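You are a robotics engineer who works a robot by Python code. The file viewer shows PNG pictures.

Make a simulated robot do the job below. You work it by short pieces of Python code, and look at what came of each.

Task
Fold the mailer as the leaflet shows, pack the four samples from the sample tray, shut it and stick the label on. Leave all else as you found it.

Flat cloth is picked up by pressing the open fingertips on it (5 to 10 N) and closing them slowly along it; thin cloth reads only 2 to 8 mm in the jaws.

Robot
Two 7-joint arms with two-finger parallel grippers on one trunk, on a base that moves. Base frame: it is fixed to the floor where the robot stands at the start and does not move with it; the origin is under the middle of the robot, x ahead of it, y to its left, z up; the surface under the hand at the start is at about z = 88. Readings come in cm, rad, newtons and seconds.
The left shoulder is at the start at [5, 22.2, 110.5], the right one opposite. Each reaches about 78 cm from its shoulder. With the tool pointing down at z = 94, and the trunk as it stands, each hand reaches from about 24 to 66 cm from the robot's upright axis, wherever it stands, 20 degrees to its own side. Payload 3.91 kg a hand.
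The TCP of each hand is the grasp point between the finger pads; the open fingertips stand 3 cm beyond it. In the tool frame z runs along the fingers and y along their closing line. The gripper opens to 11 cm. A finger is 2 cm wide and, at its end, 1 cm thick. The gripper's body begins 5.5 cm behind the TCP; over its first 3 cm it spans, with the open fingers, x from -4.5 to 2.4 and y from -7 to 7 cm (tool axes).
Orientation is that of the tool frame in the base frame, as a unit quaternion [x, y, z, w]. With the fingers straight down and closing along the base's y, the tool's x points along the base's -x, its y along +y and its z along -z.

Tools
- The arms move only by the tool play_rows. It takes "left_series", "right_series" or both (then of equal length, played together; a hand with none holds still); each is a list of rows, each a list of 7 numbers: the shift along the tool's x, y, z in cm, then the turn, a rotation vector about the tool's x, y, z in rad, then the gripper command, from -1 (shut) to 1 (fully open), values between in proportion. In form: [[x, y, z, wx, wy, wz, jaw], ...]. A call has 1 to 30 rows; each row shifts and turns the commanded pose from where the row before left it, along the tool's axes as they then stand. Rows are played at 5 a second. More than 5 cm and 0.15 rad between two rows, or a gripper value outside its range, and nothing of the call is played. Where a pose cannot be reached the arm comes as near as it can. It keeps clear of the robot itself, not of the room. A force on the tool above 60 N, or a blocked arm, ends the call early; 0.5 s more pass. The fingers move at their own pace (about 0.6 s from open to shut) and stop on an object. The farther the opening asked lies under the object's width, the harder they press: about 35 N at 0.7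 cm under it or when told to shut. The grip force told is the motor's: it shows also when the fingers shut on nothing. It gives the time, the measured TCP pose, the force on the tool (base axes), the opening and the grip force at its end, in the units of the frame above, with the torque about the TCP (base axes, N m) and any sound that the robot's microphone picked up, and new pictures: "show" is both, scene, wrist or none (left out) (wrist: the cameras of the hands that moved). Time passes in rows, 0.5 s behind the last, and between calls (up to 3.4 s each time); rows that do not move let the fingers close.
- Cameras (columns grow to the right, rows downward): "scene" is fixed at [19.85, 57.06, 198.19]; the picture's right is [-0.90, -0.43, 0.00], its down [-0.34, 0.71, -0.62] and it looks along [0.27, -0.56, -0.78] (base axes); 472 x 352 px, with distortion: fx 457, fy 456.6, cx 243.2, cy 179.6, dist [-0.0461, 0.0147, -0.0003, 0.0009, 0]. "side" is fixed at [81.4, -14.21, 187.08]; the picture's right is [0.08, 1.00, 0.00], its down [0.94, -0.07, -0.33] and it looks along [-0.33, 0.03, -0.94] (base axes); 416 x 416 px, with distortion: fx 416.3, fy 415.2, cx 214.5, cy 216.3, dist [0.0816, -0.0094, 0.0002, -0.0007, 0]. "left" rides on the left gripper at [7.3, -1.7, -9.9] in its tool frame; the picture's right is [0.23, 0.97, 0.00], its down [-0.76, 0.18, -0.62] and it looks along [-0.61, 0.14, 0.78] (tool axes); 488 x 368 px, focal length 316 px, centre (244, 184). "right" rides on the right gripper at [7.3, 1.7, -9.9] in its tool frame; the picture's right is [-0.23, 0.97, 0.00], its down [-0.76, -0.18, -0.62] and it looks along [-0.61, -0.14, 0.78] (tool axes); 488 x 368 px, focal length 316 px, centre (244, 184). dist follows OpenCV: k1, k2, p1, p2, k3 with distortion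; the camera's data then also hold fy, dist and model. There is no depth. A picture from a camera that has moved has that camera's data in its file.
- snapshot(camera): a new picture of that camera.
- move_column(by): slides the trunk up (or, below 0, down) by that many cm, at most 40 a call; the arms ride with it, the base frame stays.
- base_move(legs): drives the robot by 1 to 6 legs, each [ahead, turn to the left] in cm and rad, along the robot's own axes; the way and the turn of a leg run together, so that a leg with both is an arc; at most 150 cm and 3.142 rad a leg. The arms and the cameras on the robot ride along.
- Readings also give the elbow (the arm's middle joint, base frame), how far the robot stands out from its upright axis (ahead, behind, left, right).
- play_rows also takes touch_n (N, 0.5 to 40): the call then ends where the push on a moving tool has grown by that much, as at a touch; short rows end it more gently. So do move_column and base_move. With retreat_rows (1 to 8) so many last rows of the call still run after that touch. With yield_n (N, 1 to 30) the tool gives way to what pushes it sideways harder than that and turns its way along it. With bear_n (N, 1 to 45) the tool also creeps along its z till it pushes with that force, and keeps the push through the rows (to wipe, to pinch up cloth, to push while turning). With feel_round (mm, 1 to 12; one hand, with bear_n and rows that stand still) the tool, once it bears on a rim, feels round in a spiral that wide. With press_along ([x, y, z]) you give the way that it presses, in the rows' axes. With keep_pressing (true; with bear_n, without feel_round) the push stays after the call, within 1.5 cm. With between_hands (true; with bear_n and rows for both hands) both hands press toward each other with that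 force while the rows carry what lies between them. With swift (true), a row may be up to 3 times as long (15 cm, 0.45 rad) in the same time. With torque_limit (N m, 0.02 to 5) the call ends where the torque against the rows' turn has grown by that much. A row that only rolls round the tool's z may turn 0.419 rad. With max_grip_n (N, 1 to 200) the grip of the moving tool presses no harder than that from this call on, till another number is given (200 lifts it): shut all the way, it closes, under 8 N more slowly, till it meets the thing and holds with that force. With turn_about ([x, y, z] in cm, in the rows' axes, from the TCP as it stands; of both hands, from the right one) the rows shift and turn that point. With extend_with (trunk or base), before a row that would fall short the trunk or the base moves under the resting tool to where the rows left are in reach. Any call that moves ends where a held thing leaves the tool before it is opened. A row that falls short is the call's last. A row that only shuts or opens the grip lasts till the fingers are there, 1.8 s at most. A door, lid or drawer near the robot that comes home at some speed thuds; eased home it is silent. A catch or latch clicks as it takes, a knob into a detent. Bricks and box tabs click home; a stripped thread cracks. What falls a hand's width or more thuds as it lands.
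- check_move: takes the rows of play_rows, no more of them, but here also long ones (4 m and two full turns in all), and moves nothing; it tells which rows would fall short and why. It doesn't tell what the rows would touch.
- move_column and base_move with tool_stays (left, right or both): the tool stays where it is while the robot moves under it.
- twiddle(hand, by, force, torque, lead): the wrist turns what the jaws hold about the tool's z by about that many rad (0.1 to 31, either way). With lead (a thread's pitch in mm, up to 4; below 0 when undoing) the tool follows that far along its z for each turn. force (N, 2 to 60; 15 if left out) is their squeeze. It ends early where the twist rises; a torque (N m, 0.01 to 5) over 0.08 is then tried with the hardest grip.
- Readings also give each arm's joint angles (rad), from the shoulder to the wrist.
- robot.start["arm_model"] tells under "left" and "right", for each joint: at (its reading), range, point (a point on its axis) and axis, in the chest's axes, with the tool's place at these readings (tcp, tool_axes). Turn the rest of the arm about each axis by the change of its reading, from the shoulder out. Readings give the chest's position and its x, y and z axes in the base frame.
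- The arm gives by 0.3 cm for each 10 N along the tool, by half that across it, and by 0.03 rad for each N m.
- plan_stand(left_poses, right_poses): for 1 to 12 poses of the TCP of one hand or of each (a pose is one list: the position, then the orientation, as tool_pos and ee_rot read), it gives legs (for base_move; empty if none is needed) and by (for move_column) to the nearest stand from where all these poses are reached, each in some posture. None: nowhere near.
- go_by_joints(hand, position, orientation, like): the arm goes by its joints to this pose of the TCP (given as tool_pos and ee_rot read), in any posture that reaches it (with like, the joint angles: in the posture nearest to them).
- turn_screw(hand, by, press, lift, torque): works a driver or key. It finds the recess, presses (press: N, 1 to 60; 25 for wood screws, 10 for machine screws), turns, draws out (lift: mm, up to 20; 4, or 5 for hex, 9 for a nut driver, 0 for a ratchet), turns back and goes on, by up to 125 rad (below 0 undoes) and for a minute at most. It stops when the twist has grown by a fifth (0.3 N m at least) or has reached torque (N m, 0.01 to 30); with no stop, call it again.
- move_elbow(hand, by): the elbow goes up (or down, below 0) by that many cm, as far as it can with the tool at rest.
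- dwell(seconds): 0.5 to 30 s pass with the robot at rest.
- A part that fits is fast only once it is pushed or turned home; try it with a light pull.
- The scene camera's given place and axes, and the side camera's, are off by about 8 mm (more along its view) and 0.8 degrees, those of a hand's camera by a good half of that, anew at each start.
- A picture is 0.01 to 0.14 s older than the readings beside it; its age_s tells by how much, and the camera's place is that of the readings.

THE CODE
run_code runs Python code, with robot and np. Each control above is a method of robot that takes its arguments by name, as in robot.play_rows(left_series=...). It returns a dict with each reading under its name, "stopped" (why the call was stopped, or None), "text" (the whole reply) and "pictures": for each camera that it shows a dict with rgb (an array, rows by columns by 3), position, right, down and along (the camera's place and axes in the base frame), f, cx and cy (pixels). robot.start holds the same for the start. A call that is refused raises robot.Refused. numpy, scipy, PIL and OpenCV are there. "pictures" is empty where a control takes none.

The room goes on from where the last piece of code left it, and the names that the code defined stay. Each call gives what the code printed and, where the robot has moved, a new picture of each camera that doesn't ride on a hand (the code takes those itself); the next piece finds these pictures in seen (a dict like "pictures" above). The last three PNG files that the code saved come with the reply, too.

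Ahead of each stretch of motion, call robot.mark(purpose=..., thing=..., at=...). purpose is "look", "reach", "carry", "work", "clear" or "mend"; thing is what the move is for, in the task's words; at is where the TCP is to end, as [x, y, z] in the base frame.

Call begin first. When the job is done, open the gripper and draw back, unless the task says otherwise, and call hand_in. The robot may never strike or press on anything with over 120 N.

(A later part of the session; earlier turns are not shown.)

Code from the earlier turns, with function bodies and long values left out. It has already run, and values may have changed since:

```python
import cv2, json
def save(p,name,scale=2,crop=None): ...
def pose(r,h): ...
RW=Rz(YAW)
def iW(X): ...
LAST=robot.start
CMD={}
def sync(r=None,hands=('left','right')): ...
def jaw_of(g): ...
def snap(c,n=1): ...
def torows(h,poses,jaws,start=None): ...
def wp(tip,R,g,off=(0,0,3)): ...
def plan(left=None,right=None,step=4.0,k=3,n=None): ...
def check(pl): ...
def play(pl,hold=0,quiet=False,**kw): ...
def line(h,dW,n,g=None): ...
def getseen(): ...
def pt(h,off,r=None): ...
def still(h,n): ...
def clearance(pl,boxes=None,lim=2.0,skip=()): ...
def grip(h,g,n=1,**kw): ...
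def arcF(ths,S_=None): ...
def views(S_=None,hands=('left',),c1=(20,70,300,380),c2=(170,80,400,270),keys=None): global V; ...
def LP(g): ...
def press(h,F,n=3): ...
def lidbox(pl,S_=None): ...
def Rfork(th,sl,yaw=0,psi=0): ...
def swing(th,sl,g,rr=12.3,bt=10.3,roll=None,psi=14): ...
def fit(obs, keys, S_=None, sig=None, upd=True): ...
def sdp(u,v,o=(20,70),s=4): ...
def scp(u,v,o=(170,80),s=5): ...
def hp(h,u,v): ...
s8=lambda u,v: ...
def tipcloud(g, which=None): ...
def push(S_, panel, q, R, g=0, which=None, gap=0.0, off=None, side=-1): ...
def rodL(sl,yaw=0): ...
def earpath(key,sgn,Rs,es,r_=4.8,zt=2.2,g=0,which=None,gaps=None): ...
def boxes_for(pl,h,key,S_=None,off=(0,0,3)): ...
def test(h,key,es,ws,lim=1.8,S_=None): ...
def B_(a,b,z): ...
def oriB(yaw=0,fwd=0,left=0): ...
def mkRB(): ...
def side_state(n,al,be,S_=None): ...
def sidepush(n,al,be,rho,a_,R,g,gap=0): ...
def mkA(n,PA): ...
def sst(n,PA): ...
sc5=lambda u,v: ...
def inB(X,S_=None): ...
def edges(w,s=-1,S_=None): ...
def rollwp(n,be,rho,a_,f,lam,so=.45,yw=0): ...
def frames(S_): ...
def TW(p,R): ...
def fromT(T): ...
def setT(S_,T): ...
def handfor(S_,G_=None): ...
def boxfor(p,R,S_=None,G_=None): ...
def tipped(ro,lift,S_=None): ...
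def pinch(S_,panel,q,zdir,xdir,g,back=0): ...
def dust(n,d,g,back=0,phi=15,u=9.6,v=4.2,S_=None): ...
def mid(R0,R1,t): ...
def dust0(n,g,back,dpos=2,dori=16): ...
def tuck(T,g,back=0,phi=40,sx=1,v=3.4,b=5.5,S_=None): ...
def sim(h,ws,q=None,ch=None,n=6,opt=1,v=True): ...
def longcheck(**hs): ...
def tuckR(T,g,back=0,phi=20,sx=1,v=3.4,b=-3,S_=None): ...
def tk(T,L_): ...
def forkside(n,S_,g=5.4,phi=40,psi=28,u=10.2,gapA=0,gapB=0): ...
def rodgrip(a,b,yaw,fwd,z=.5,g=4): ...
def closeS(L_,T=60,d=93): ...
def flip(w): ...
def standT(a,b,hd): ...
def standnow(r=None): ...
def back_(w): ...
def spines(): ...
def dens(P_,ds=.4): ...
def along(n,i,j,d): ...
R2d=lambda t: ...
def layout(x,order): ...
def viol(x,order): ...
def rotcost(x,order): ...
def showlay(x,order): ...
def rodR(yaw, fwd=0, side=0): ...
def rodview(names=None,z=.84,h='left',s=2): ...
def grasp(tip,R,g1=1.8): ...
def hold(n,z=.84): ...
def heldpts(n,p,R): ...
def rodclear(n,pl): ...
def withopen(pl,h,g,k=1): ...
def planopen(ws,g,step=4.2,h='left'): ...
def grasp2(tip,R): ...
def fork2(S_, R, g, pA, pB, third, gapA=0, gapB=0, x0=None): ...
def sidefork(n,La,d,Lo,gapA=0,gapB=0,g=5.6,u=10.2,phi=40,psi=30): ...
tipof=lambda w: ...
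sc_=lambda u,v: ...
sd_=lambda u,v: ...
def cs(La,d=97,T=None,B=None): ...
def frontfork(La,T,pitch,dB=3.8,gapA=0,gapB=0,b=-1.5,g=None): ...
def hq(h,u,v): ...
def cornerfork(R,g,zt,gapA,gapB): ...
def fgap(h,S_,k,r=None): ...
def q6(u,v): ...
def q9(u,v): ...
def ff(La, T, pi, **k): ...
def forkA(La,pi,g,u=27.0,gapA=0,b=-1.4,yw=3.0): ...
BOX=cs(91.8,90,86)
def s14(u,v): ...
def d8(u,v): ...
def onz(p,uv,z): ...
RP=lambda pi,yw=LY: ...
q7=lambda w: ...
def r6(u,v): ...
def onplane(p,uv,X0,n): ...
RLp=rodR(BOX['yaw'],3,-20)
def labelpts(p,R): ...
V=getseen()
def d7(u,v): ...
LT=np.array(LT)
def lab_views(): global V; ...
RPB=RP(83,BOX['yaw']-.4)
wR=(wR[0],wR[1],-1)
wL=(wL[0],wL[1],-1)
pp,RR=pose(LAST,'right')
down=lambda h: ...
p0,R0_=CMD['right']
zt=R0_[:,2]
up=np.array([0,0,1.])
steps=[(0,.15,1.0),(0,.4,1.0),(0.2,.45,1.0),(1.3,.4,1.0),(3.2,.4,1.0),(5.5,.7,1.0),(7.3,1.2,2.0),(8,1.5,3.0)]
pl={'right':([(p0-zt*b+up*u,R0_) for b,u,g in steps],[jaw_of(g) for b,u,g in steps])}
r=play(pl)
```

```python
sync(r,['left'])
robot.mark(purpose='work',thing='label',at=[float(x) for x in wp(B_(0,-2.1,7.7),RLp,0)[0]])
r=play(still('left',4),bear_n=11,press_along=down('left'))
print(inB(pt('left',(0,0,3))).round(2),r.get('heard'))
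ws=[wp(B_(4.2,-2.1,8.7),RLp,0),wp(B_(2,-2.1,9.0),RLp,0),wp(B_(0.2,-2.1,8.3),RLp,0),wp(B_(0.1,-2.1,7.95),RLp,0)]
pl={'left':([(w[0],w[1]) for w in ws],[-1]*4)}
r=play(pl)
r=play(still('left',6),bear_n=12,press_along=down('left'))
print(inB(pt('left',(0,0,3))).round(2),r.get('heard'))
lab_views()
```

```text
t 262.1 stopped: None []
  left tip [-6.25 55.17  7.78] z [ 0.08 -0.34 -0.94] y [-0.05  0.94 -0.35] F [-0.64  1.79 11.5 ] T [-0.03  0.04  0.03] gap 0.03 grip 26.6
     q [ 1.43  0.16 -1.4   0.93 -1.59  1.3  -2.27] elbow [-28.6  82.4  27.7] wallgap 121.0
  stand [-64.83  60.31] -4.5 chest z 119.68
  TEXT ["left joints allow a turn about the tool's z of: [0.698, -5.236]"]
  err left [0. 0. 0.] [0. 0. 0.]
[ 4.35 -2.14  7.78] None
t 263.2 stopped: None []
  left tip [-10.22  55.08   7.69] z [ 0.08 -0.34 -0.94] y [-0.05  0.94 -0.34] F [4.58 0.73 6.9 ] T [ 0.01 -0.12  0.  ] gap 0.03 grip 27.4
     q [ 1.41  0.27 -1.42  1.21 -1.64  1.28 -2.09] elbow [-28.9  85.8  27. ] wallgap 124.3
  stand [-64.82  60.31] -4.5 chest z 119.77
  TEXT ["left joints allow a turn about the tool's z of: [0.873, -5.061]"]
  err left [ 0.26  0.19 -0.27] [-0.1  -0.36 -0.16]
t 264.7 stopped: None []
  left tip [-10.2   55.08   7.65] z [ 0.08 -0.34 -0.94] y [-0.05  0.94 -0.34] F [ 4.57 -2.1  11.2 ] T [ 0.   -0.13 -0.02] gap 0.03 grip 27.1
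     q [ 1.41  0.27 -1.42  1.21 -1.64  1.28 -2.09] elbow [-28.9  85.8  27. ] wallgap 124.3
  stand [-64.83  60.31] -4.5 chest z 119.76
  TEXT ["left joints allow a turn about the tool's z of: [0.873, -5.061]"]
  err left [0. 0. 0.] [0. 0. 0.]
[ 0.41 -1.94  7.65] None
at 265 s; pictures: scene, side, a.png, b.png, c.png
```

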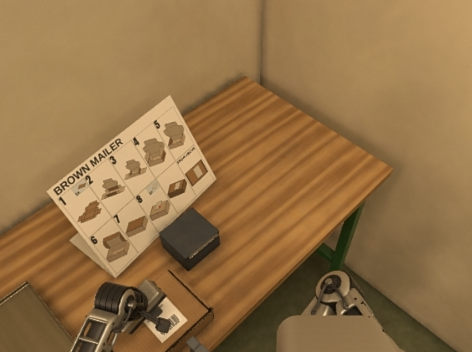

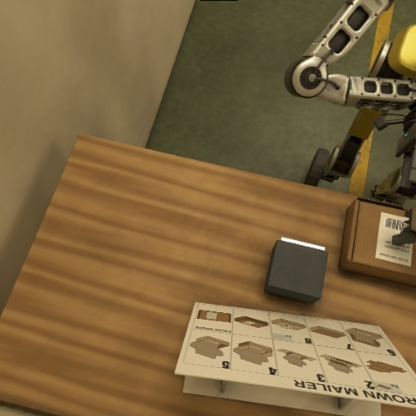

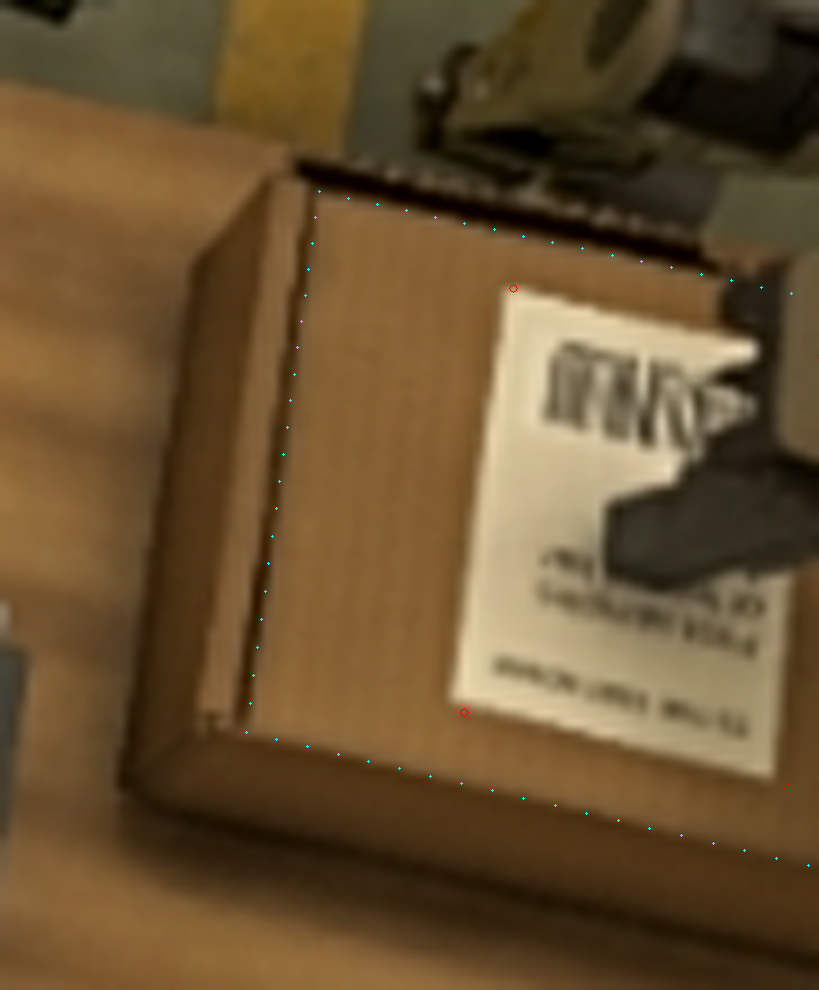

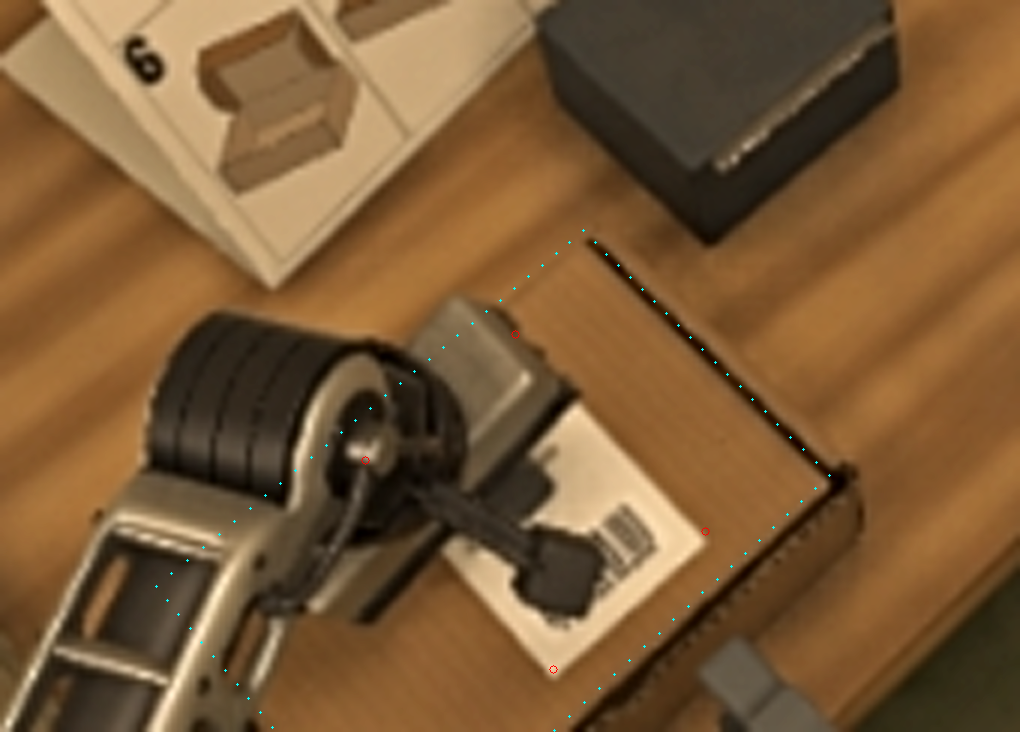

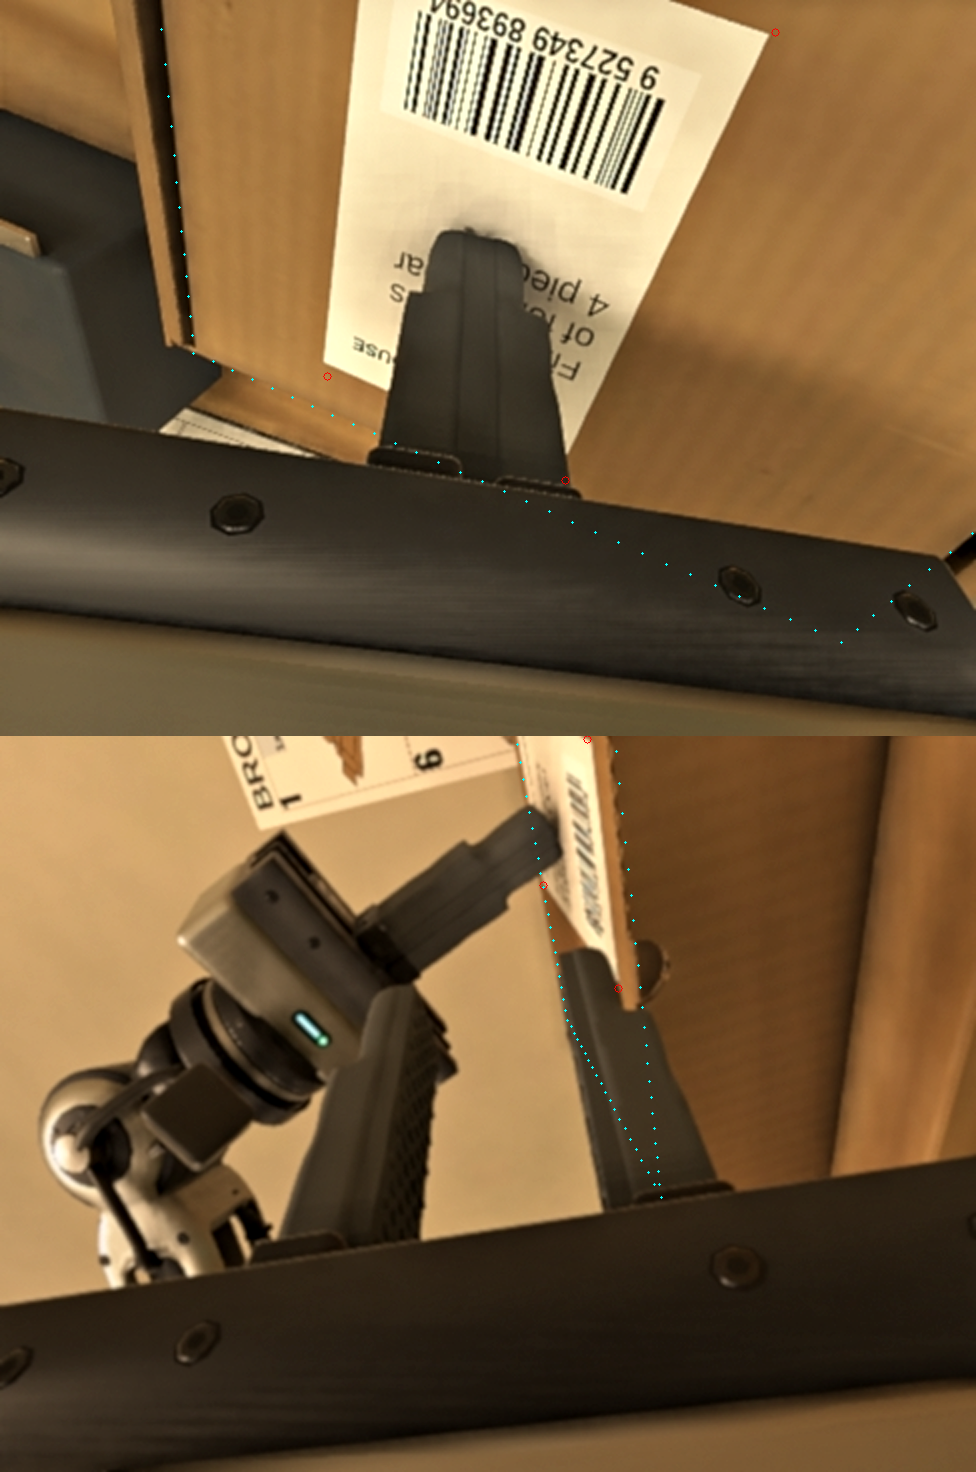

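```python
uaB=np.array([np.cos(np.radians(BOX['yaw'])),np.sin(np.radians(BOX['yaw'])),0])
full=line('left',-uaB*4.8,8);clearance(full,BOX,4,skip=[('left','fingers')])
robot.mark(purpose='work',thing='label',at=[float(x) for x in full['left'][0][-1][0]])
s0=snap('side',3)
r=play(line('left',-uaB*1.2+[0,0,.1],3),bear_n=7,press_along=down('left'))
s1=snap('side',3)
def labc(p):
    g=p['rgb'][205:275,372:392].astype(float).mean(2);m=g>150;v,u=np.nonzero(m);return u.min(),v.min(),v.max()
print(labc(s0),labc(s1),inB(pt('left',(0,0,3))).round(2))
save(np.hstack([cv2.resize(s['rgb'][180:290,335:416],None,fx=7,fy=7,interpolation=cv2.INTER_CUBIC) for s in(s0,s1)]),'a.png',1)
```

```text
clearance<4.0: {'hands': (3.1, 7)}
t 265.6 stopped: None []
  left tip [-11.54  54.96   7.66] z [ 0.08 -0.34 -0.94] y [-0.05  0.94 -0.34] F [ 4.79 -0.81  5.3 ] T [-0.04 -0.11 -0.06] gap 0.03 grip 27.2
     q [ 1.41  0.29 -1.42  1.27 -1.64  1.28 -2.04] elbow [-29.   86.3  27.3] wallgap 124.8
  stand [-64.83  60.31] -4.5 chest z 119.75
  TEXT ["left joints allow a turn about the tool's z of: [0.873, -5.061]"]
  err left [0. 0. 0.] [0. 0. 0.]
(np.int64(3), np.int64(7), np.int64(56)) (np.int64(3), np.int64(3), np.int64(51)) [-0.94 -1.96  7.66]
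at 266 s; pictures: scene, side, a.png
```

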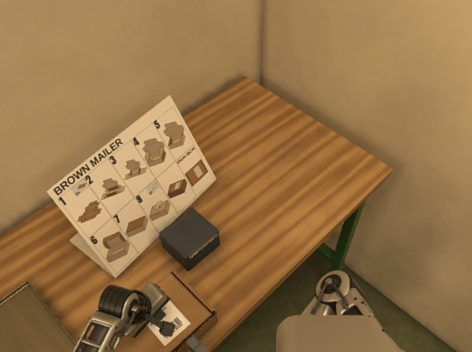

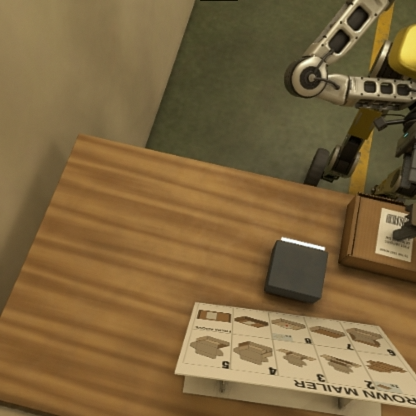

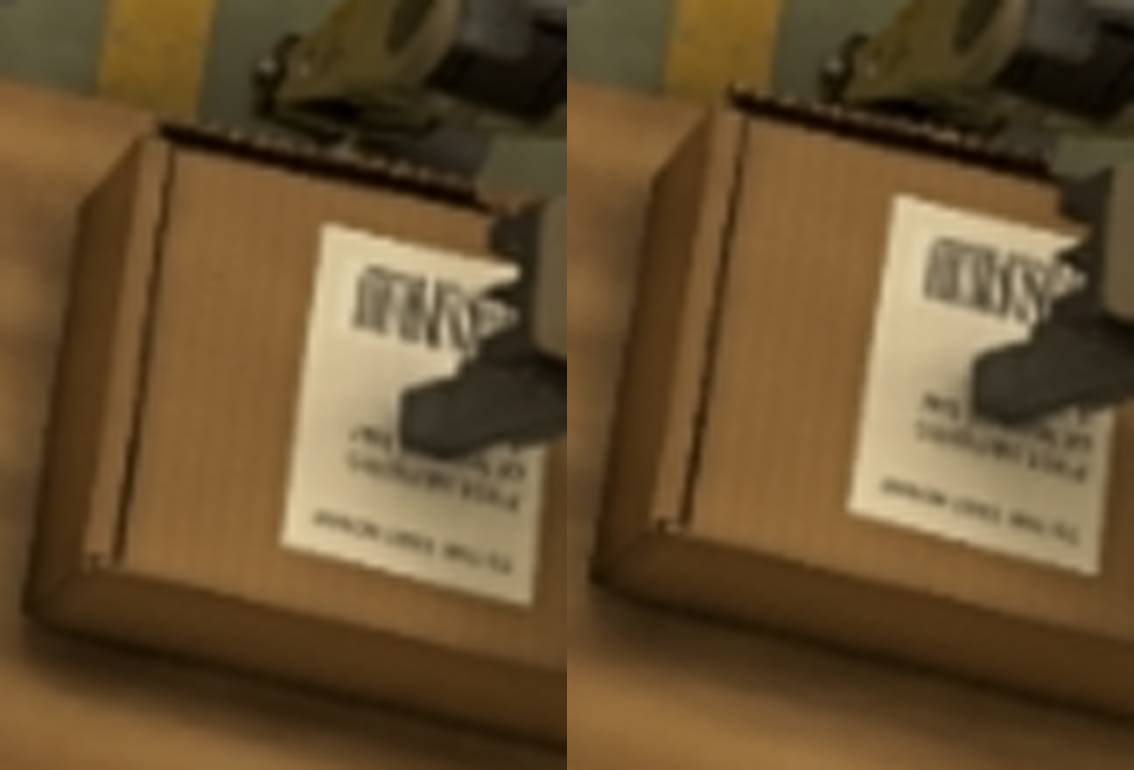

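```python
BOX['a']-=1.2;BOX['b']-=.1
print(inB(pt('left',(0,0,3))).round(2))
ws=[wp(B_(0.2,-2.0,8.7),RLp,0),wp(B_(-2.2,-2.0,9.1),RLp,0),wp(B_(-4.3,-2.0,8.6),RLp,0),wp(B_(-4.4,-2.0,8.1),RLp,0)]
pl={'left':([(w[0],w[1]) for w in ws],[-1]*4)}
clearance(pl,BOX,4,skip=[('left','fingers')])
robot.mark(purpose='work',thing='label',at=[float(x) for x in wp(B_(-4.4,-2.0,7.55),RLp,0)[0]])
r=play(pl)
r=play(still('left',7),bear_n=11,press_along=down('left'))
print(inB(pt('left',(0,0,3))).round(2),r.get('heard'))
lab_views()
```

```text
[ 0.27 -1.94  7.66]
 clearance<4.0: {'hands': (2.4, 3)}
t 266.8 stopped: None []
  left tip [-16.21  54.55   7.63] z [ 0.07 -0.34 -0.94] y [-0.05  0.94 -0.34] F [ 0.38 -0.38  0.3 ] T [ 0.03  0.01 -0.01] gap 0.03 grip 27.1
     q [ 1.4   0.35 -1.44  1.51 -1.68  1.28 -1.87] elbow [-29.7  88.   26.9] wallgap 126.6
  stand [-64.83  60.31] -4.5 chest z 119.76
  TEXT ["left joints allow a turn about the tool's z of: [1.047, -4.887]"]
  err left [ 0.01 -0.02 -0.47] [ 0.07  0.42 -0.04]
t 268.3 stopped: None []
  left tip [-16.32  54.53   7.52] z [ 0.07 -0.34 -0.94] y [-0.05  0.94 -0.34] F [-1.35  1.93 10.7 ] T [0.02 0.03 0.02] gap 0.03 grip 27.6
     q [ 1.39  0.35 -1.44  1.5  -1.69  1.27 -1.87] elbow [-30.   88.2  26.8] wallgap 126.8
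  stand [-64.83  60.31] -4.5 chest z 119.67
  TEXT ["left joints allow a turn about the tool's z of: [1.047, -4.887]"]
  err left [0. 0. 0.] [0. 0. 0.]
[-4.53 -2.03  7.52] None
at 268 s; pictures: scene, side, a.png, b.png, c.png
```

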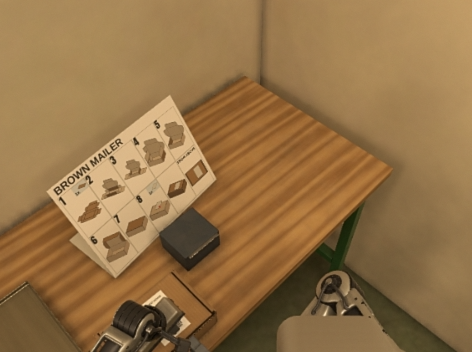

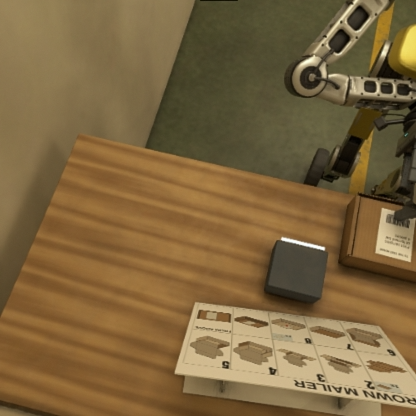

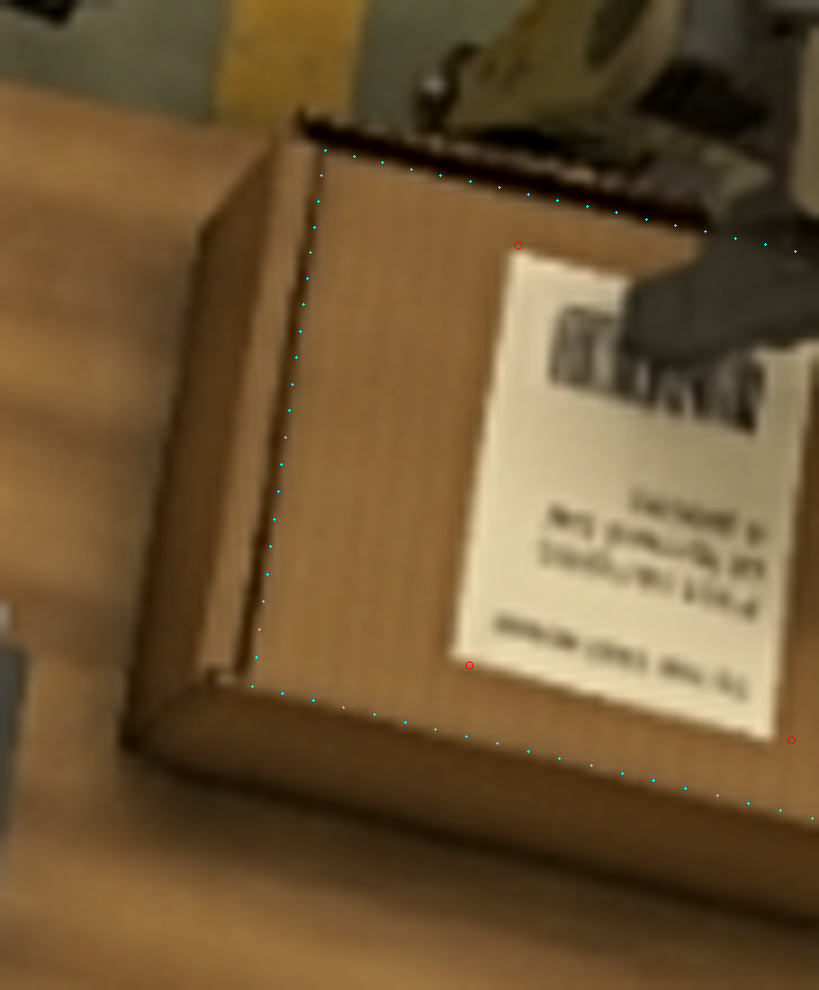

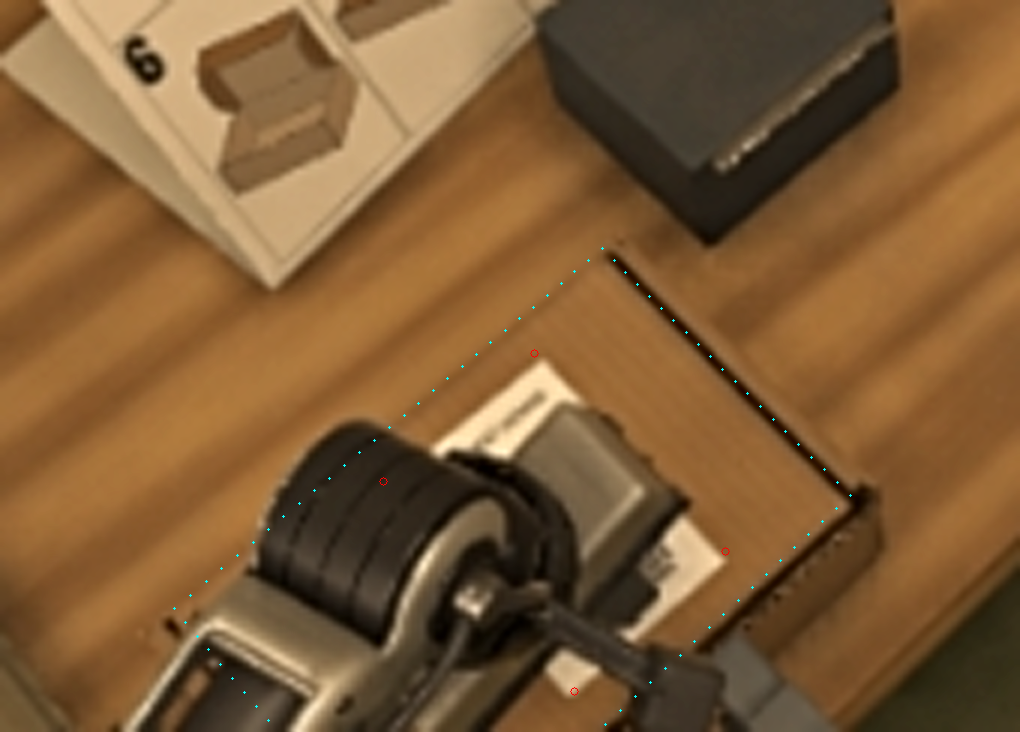

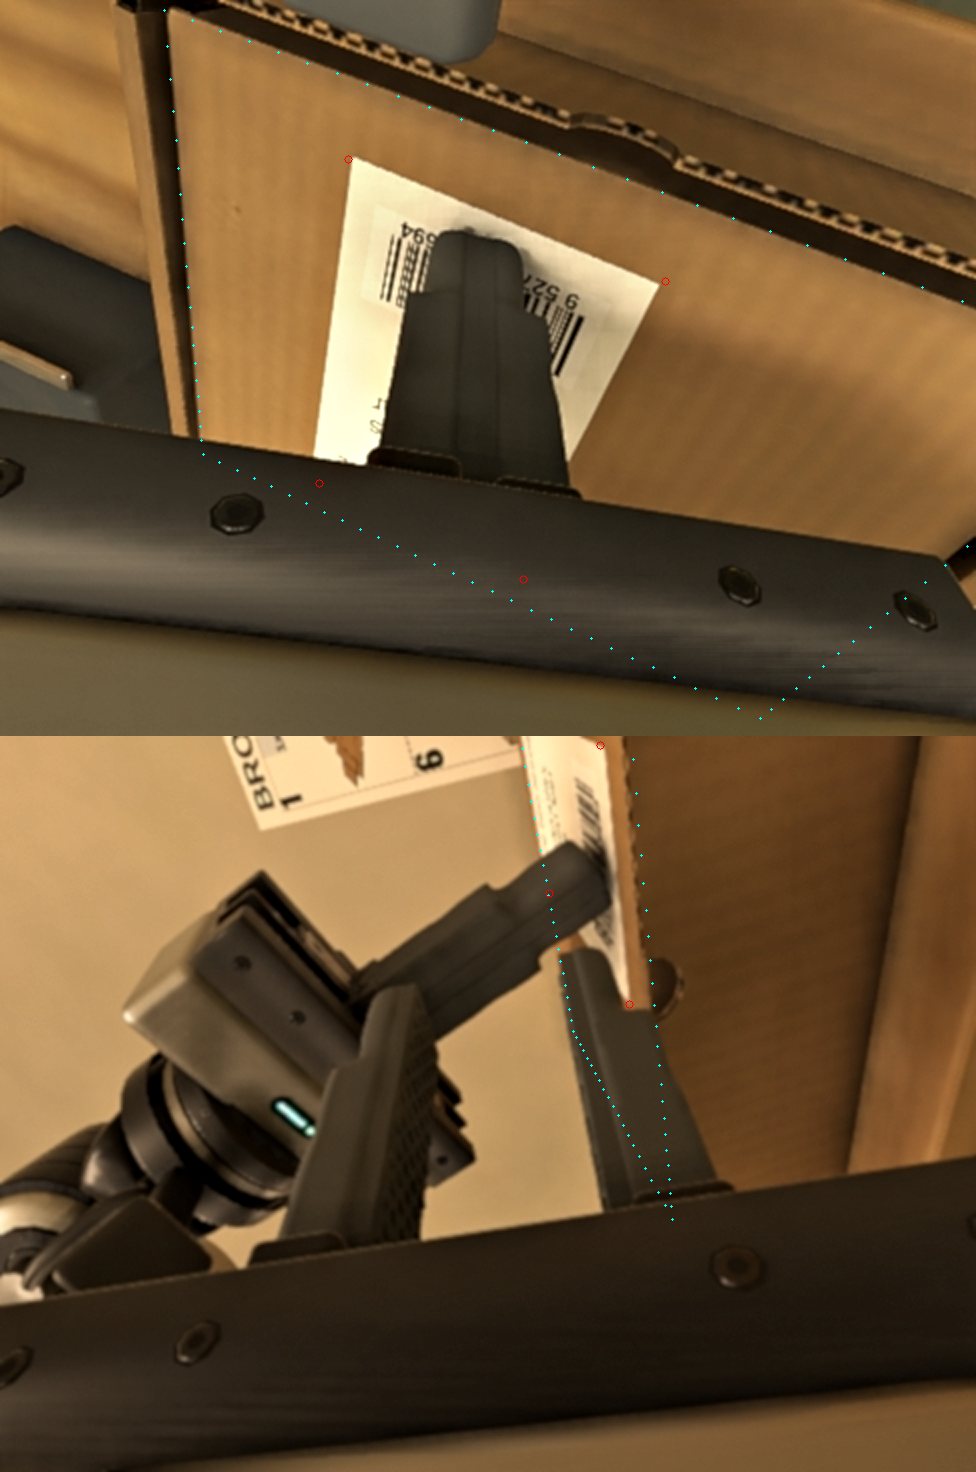

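```python
wl_=[wp(B_(-4.2,-1.2,11.5),RLp,0.5),wp(B_(-4.5,6,18),RLp,7),wp(B_(-6,13,22),RLp,11)]
wr_=[wp((-23.3,52.5,15),RP(70),6),wp((-23,48,20),RP(50),11)]
pl=plan(left=wl_,right=wr_,step=3.8,k=3)
check(pl);clearance(pl,BOX,3)
a={h+'_series':torows(h,*pl[h]) for h in pl}
if 'every row' in robot.check_move(**a)['text']:
    robot.mark(purpose='clear',thing='mailer',at=[float(x) for x in wl_[-1][0]])
    r=play(pl)
    lab_views()
```

```text
pred left 8 rows [ 1.86  0.81 -1.58  1.78 -1.23  1.38 -2.02] e 0.000 margin 0.62 wallgap 99 elbow [-36. 101.  38.] wrist [-21.  77.  43.]
 pred right 8 rows [ 1.45  0.7  -1.34  2.43  0.74 -1.68 -0.13] e 0.000 margin 0.04 wallgap 57 elbow [-39.  18.  29.] wrist [-40.  47.  34.]
every row is in reach
 clearance<3.0: {'left/fingers/L': (1.4, 0), 'left/fingers/T': (2.5, 0), 'hands': (2.3, 0)}
t 270.4 stopped: None []
  left tip [-18.77  69.37  21.32] z [ 0.07 -0.33 -0.94] y [-0.05  0.94 -0.34] F [-0.11 -1.02  0.  ] T [-0.01  0.01  0.02] gap 10.99 grip 0.0
     q [ 1.58  0.79 -1.23  1.79 -1.4   1.57 -1.97] elbow [-34.5 100.1  32.6] wallgap 139.0
  right tip [-23.1   47.81  20.08] z [ 0.76  0.06 -0.64] y [-0.64 -0.05 -0.77] F [ 0.09  0.04 -0.4 ] T [-0.01 -0.   -0.02] gap 11.02 grip 0.0
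     q [ 1.37  0.69 -1.26  2.45  0.72 -1.73 -0.17] elbow [-39.3  18.3  27.4] wallgap 57.5
  stand [-64.83  60.31] -4.5 chest z 119.73
  TEXT ["left joints allow a turn about the tool's z of: [1.047, -5.061]", "right joints allow a turn about the tool's z of: [3.491, -3.84]"]
  err left [ 0.13 -0.05 -0.68] [0.22 0.36 0.11]
  err right [-0.1  -0.19  0.08] [-0.07  0.01  0.06]
at 270 s; pictures: scene, side, a.png, b.png, c.png
```

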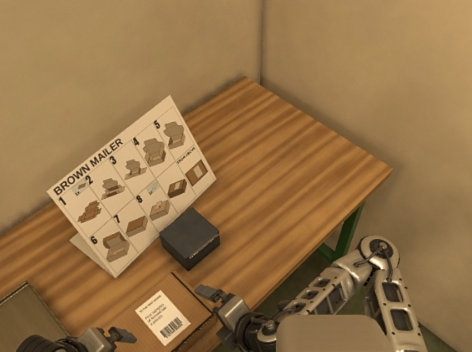

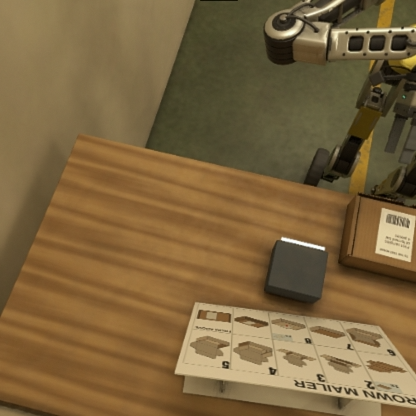

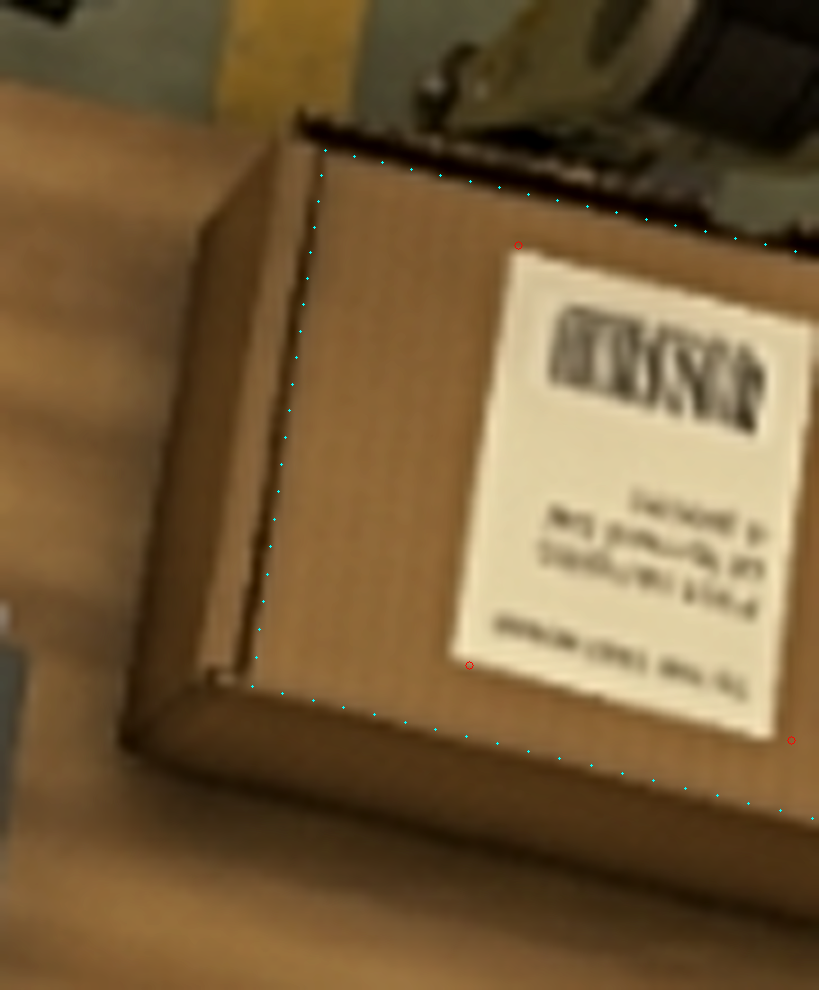

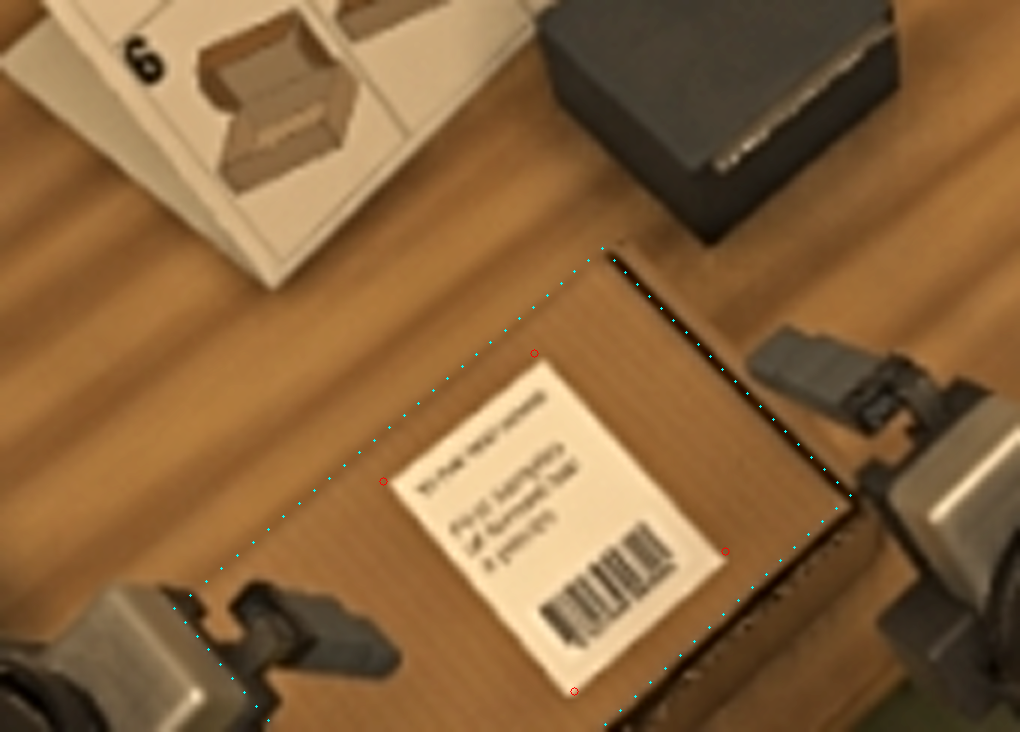

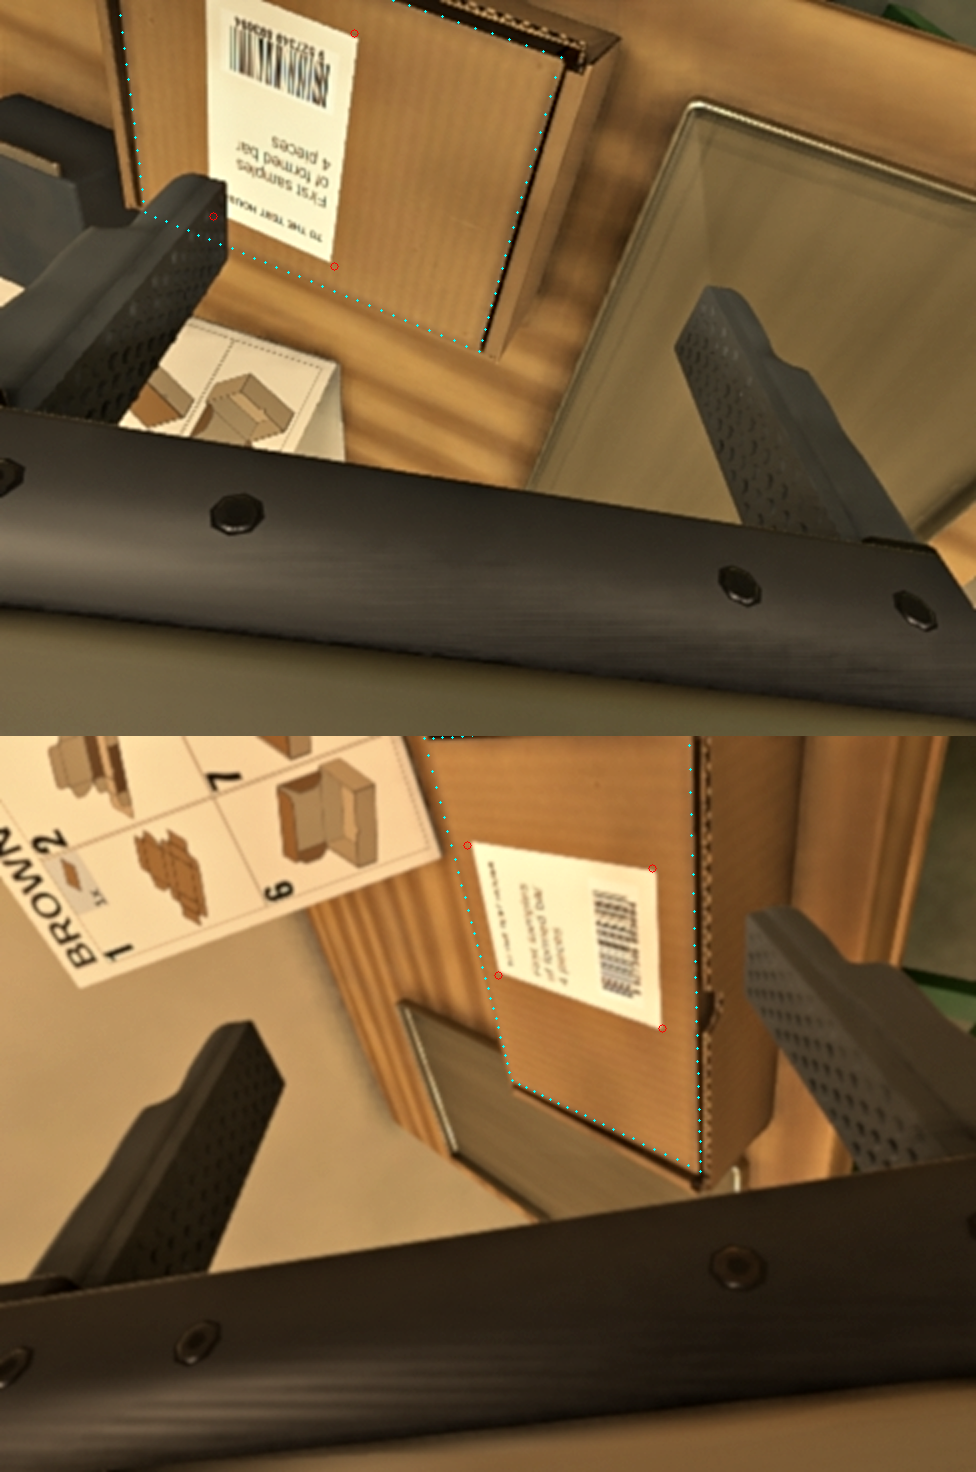

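```python
a0=snap('right',3);b0=snap('left',3)
r=robot.dwell(seconds=5);print(r['stopped'],r.get('heard'))
a1=snap('right',3);b1=snap('left',3)
for x,y in((a0,a1),(b0,b1)):
    d=np.abs(cv2.GaussianBlur(x['rgb'].astype(float),(3,3),0)-cv2.GaussianBlur(y['rgb'].astype(float),(3,3),0)).max(2);print(d.max().round(1),(d>20).sum())
s=snap('scene',3);d_=snap('side',3)
save(np.vstack([cv2.resize(robot.start['pictures']['scene']['rgb'],None,fx=2,fy=2),cv2.resize(s['rgb'],None,fx=2,fy=2)]),'a.png',1)
save(np.vstack([cv2.resize(x['rgb'],None,fx=2,fy=2,interpolation=cv2.INTER_CUBIC) for x in(b1,a1)]),'c.png',1)
```

```text
None None
41.0 173
108.8 1269
at 275 s; pictures: scene, side, a.png, c.png
```

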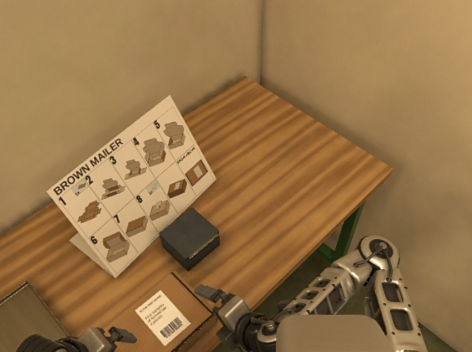

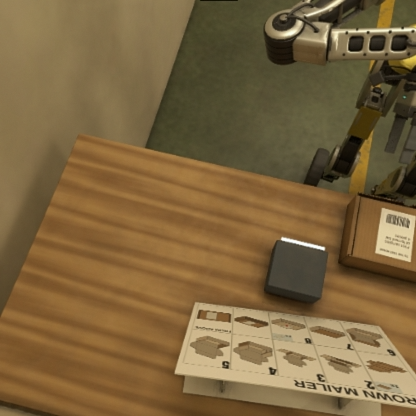

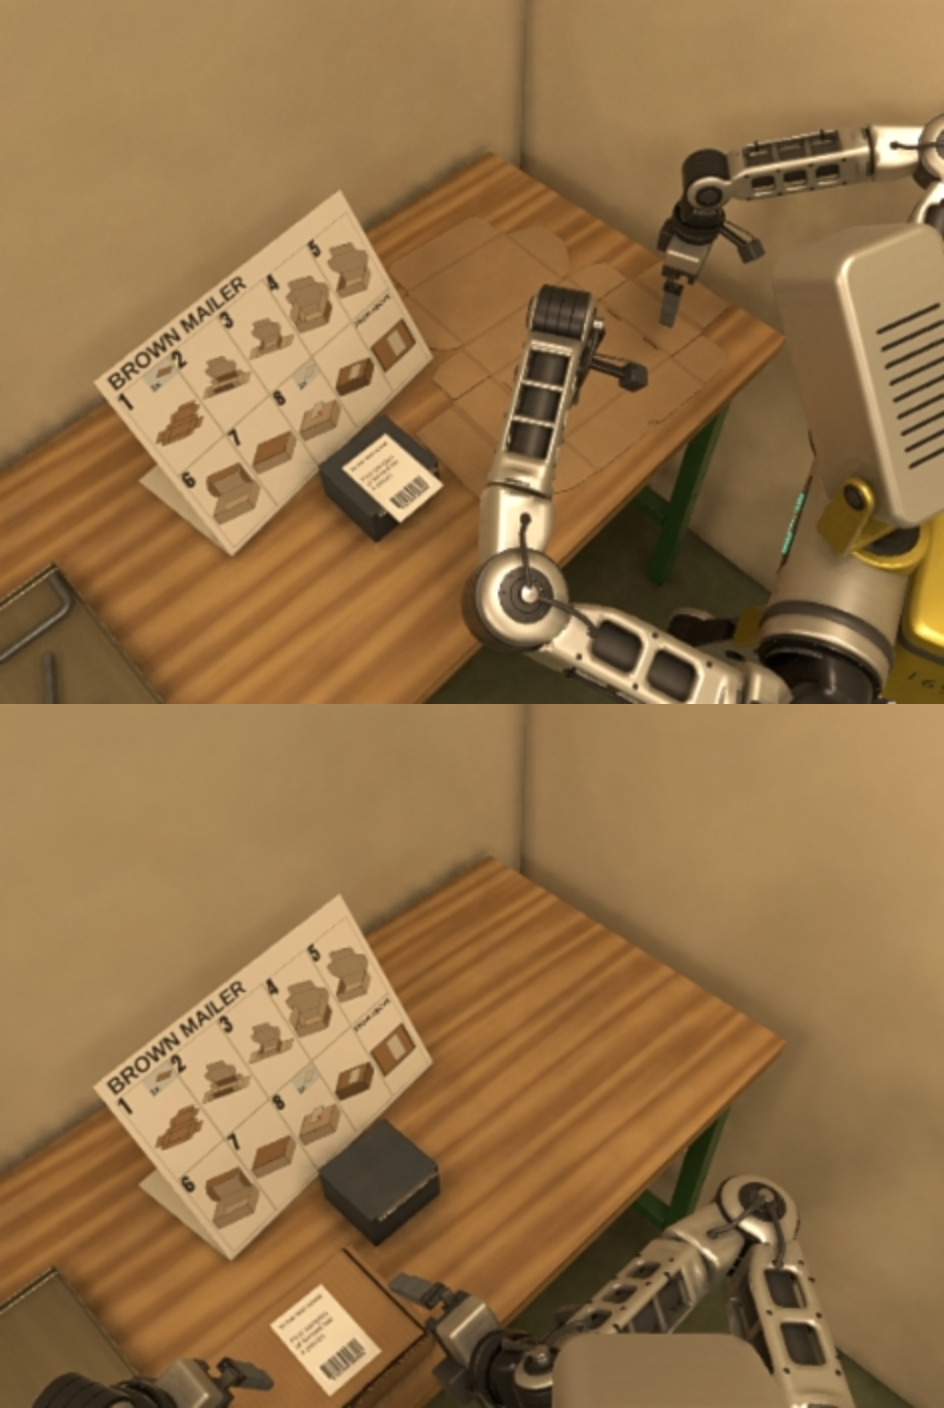

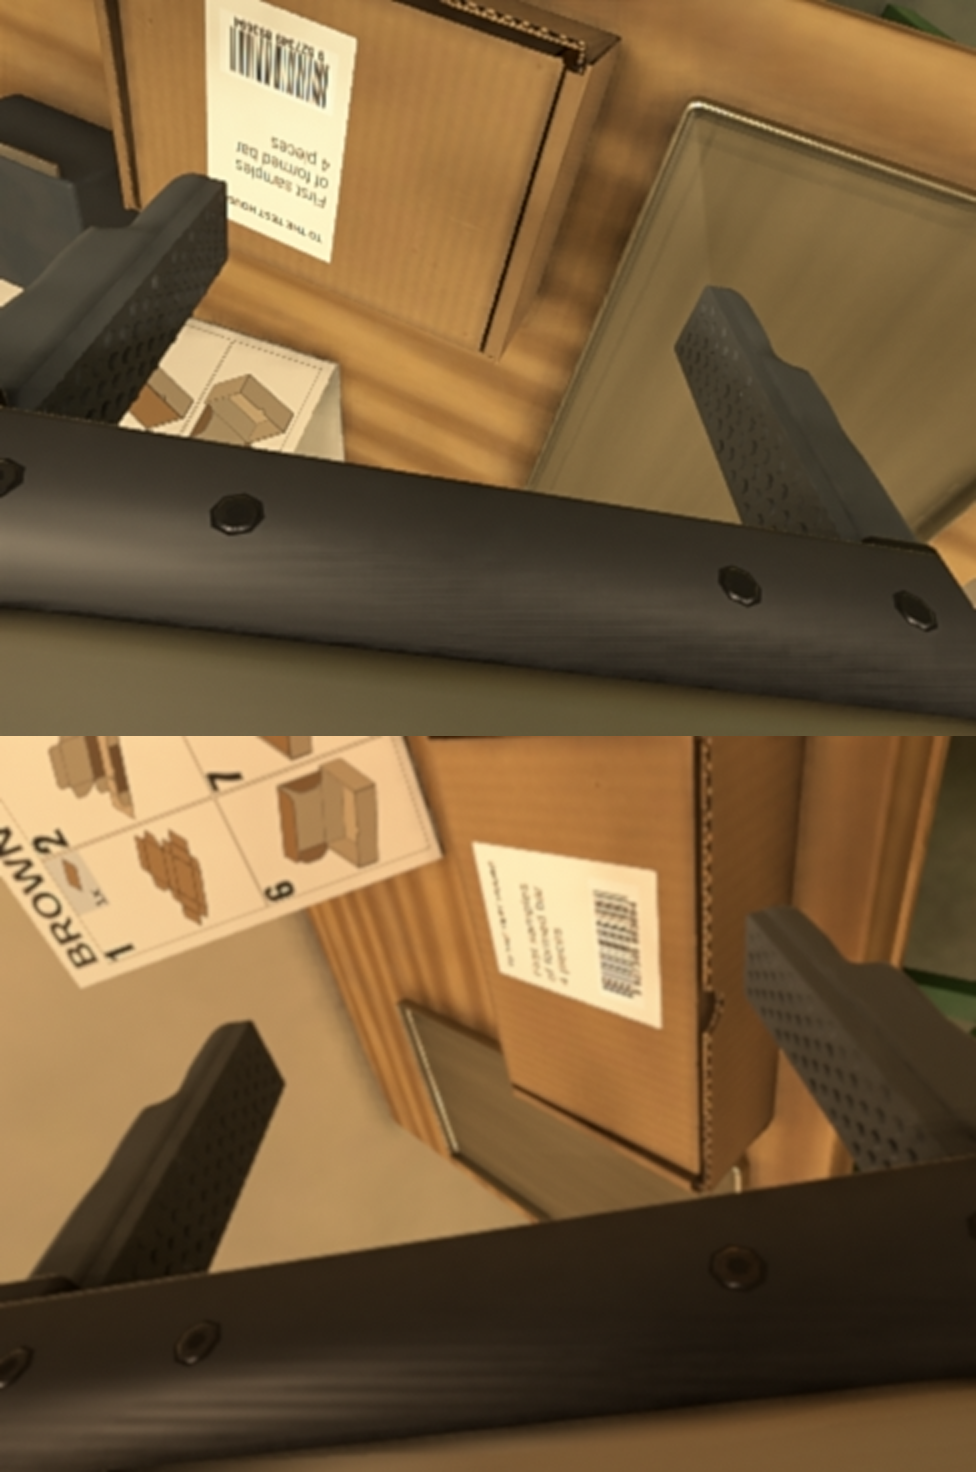

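```python
def sh(x,y,box):
    u0,v0,u1,v1=box;f=lambda p:p['rgb'][v0:v1,u0:u1].astype(np.float32).mean(2)
    M=np.eye(2,3,dtype=np.float32);cv2.findTransformECC(f(x),f(y),M,cv2.MOTION_TRANSLATION);return M[:,2].round(2)
print('right cam: label front',sh(a0,a1,(290,60,340,150)),'label back',sh(a0,a1,(228,45,280,125)),'leaflet',sh(a0,a1,(60,5,200,90)))
print('left cam: label front',sh(b0,b1,(100,2,185,60)),'label back',sh(b0,b1,(118,70,180,135)),'tray corner',sh(b0,b1,(325,40,400,100)),'box corner',sh(b0,b1,(270,10,315,50)))
print('side cam vs before the wait',sh(V['side'],d_,(340,190,416,275)),'scene',sh(V['scene'],s,(130,280,195,348)))
```

```text
right cam: label front [0.22 0.01] label back [ 0.21 -0.01] leaflet [0.35 0.01]
left cam: label front [-0.44  0.05] label back [-0.29  0.36] tray corner [-0.13  0.14] box corner [-0.13  0.19]
side cam vs before the wait [-0. -0.] scene [ 0. -0.]
at 275 s; pictures: none, as the robot has not moved
```

Request:
hand_in()

```text
Handed in.
```

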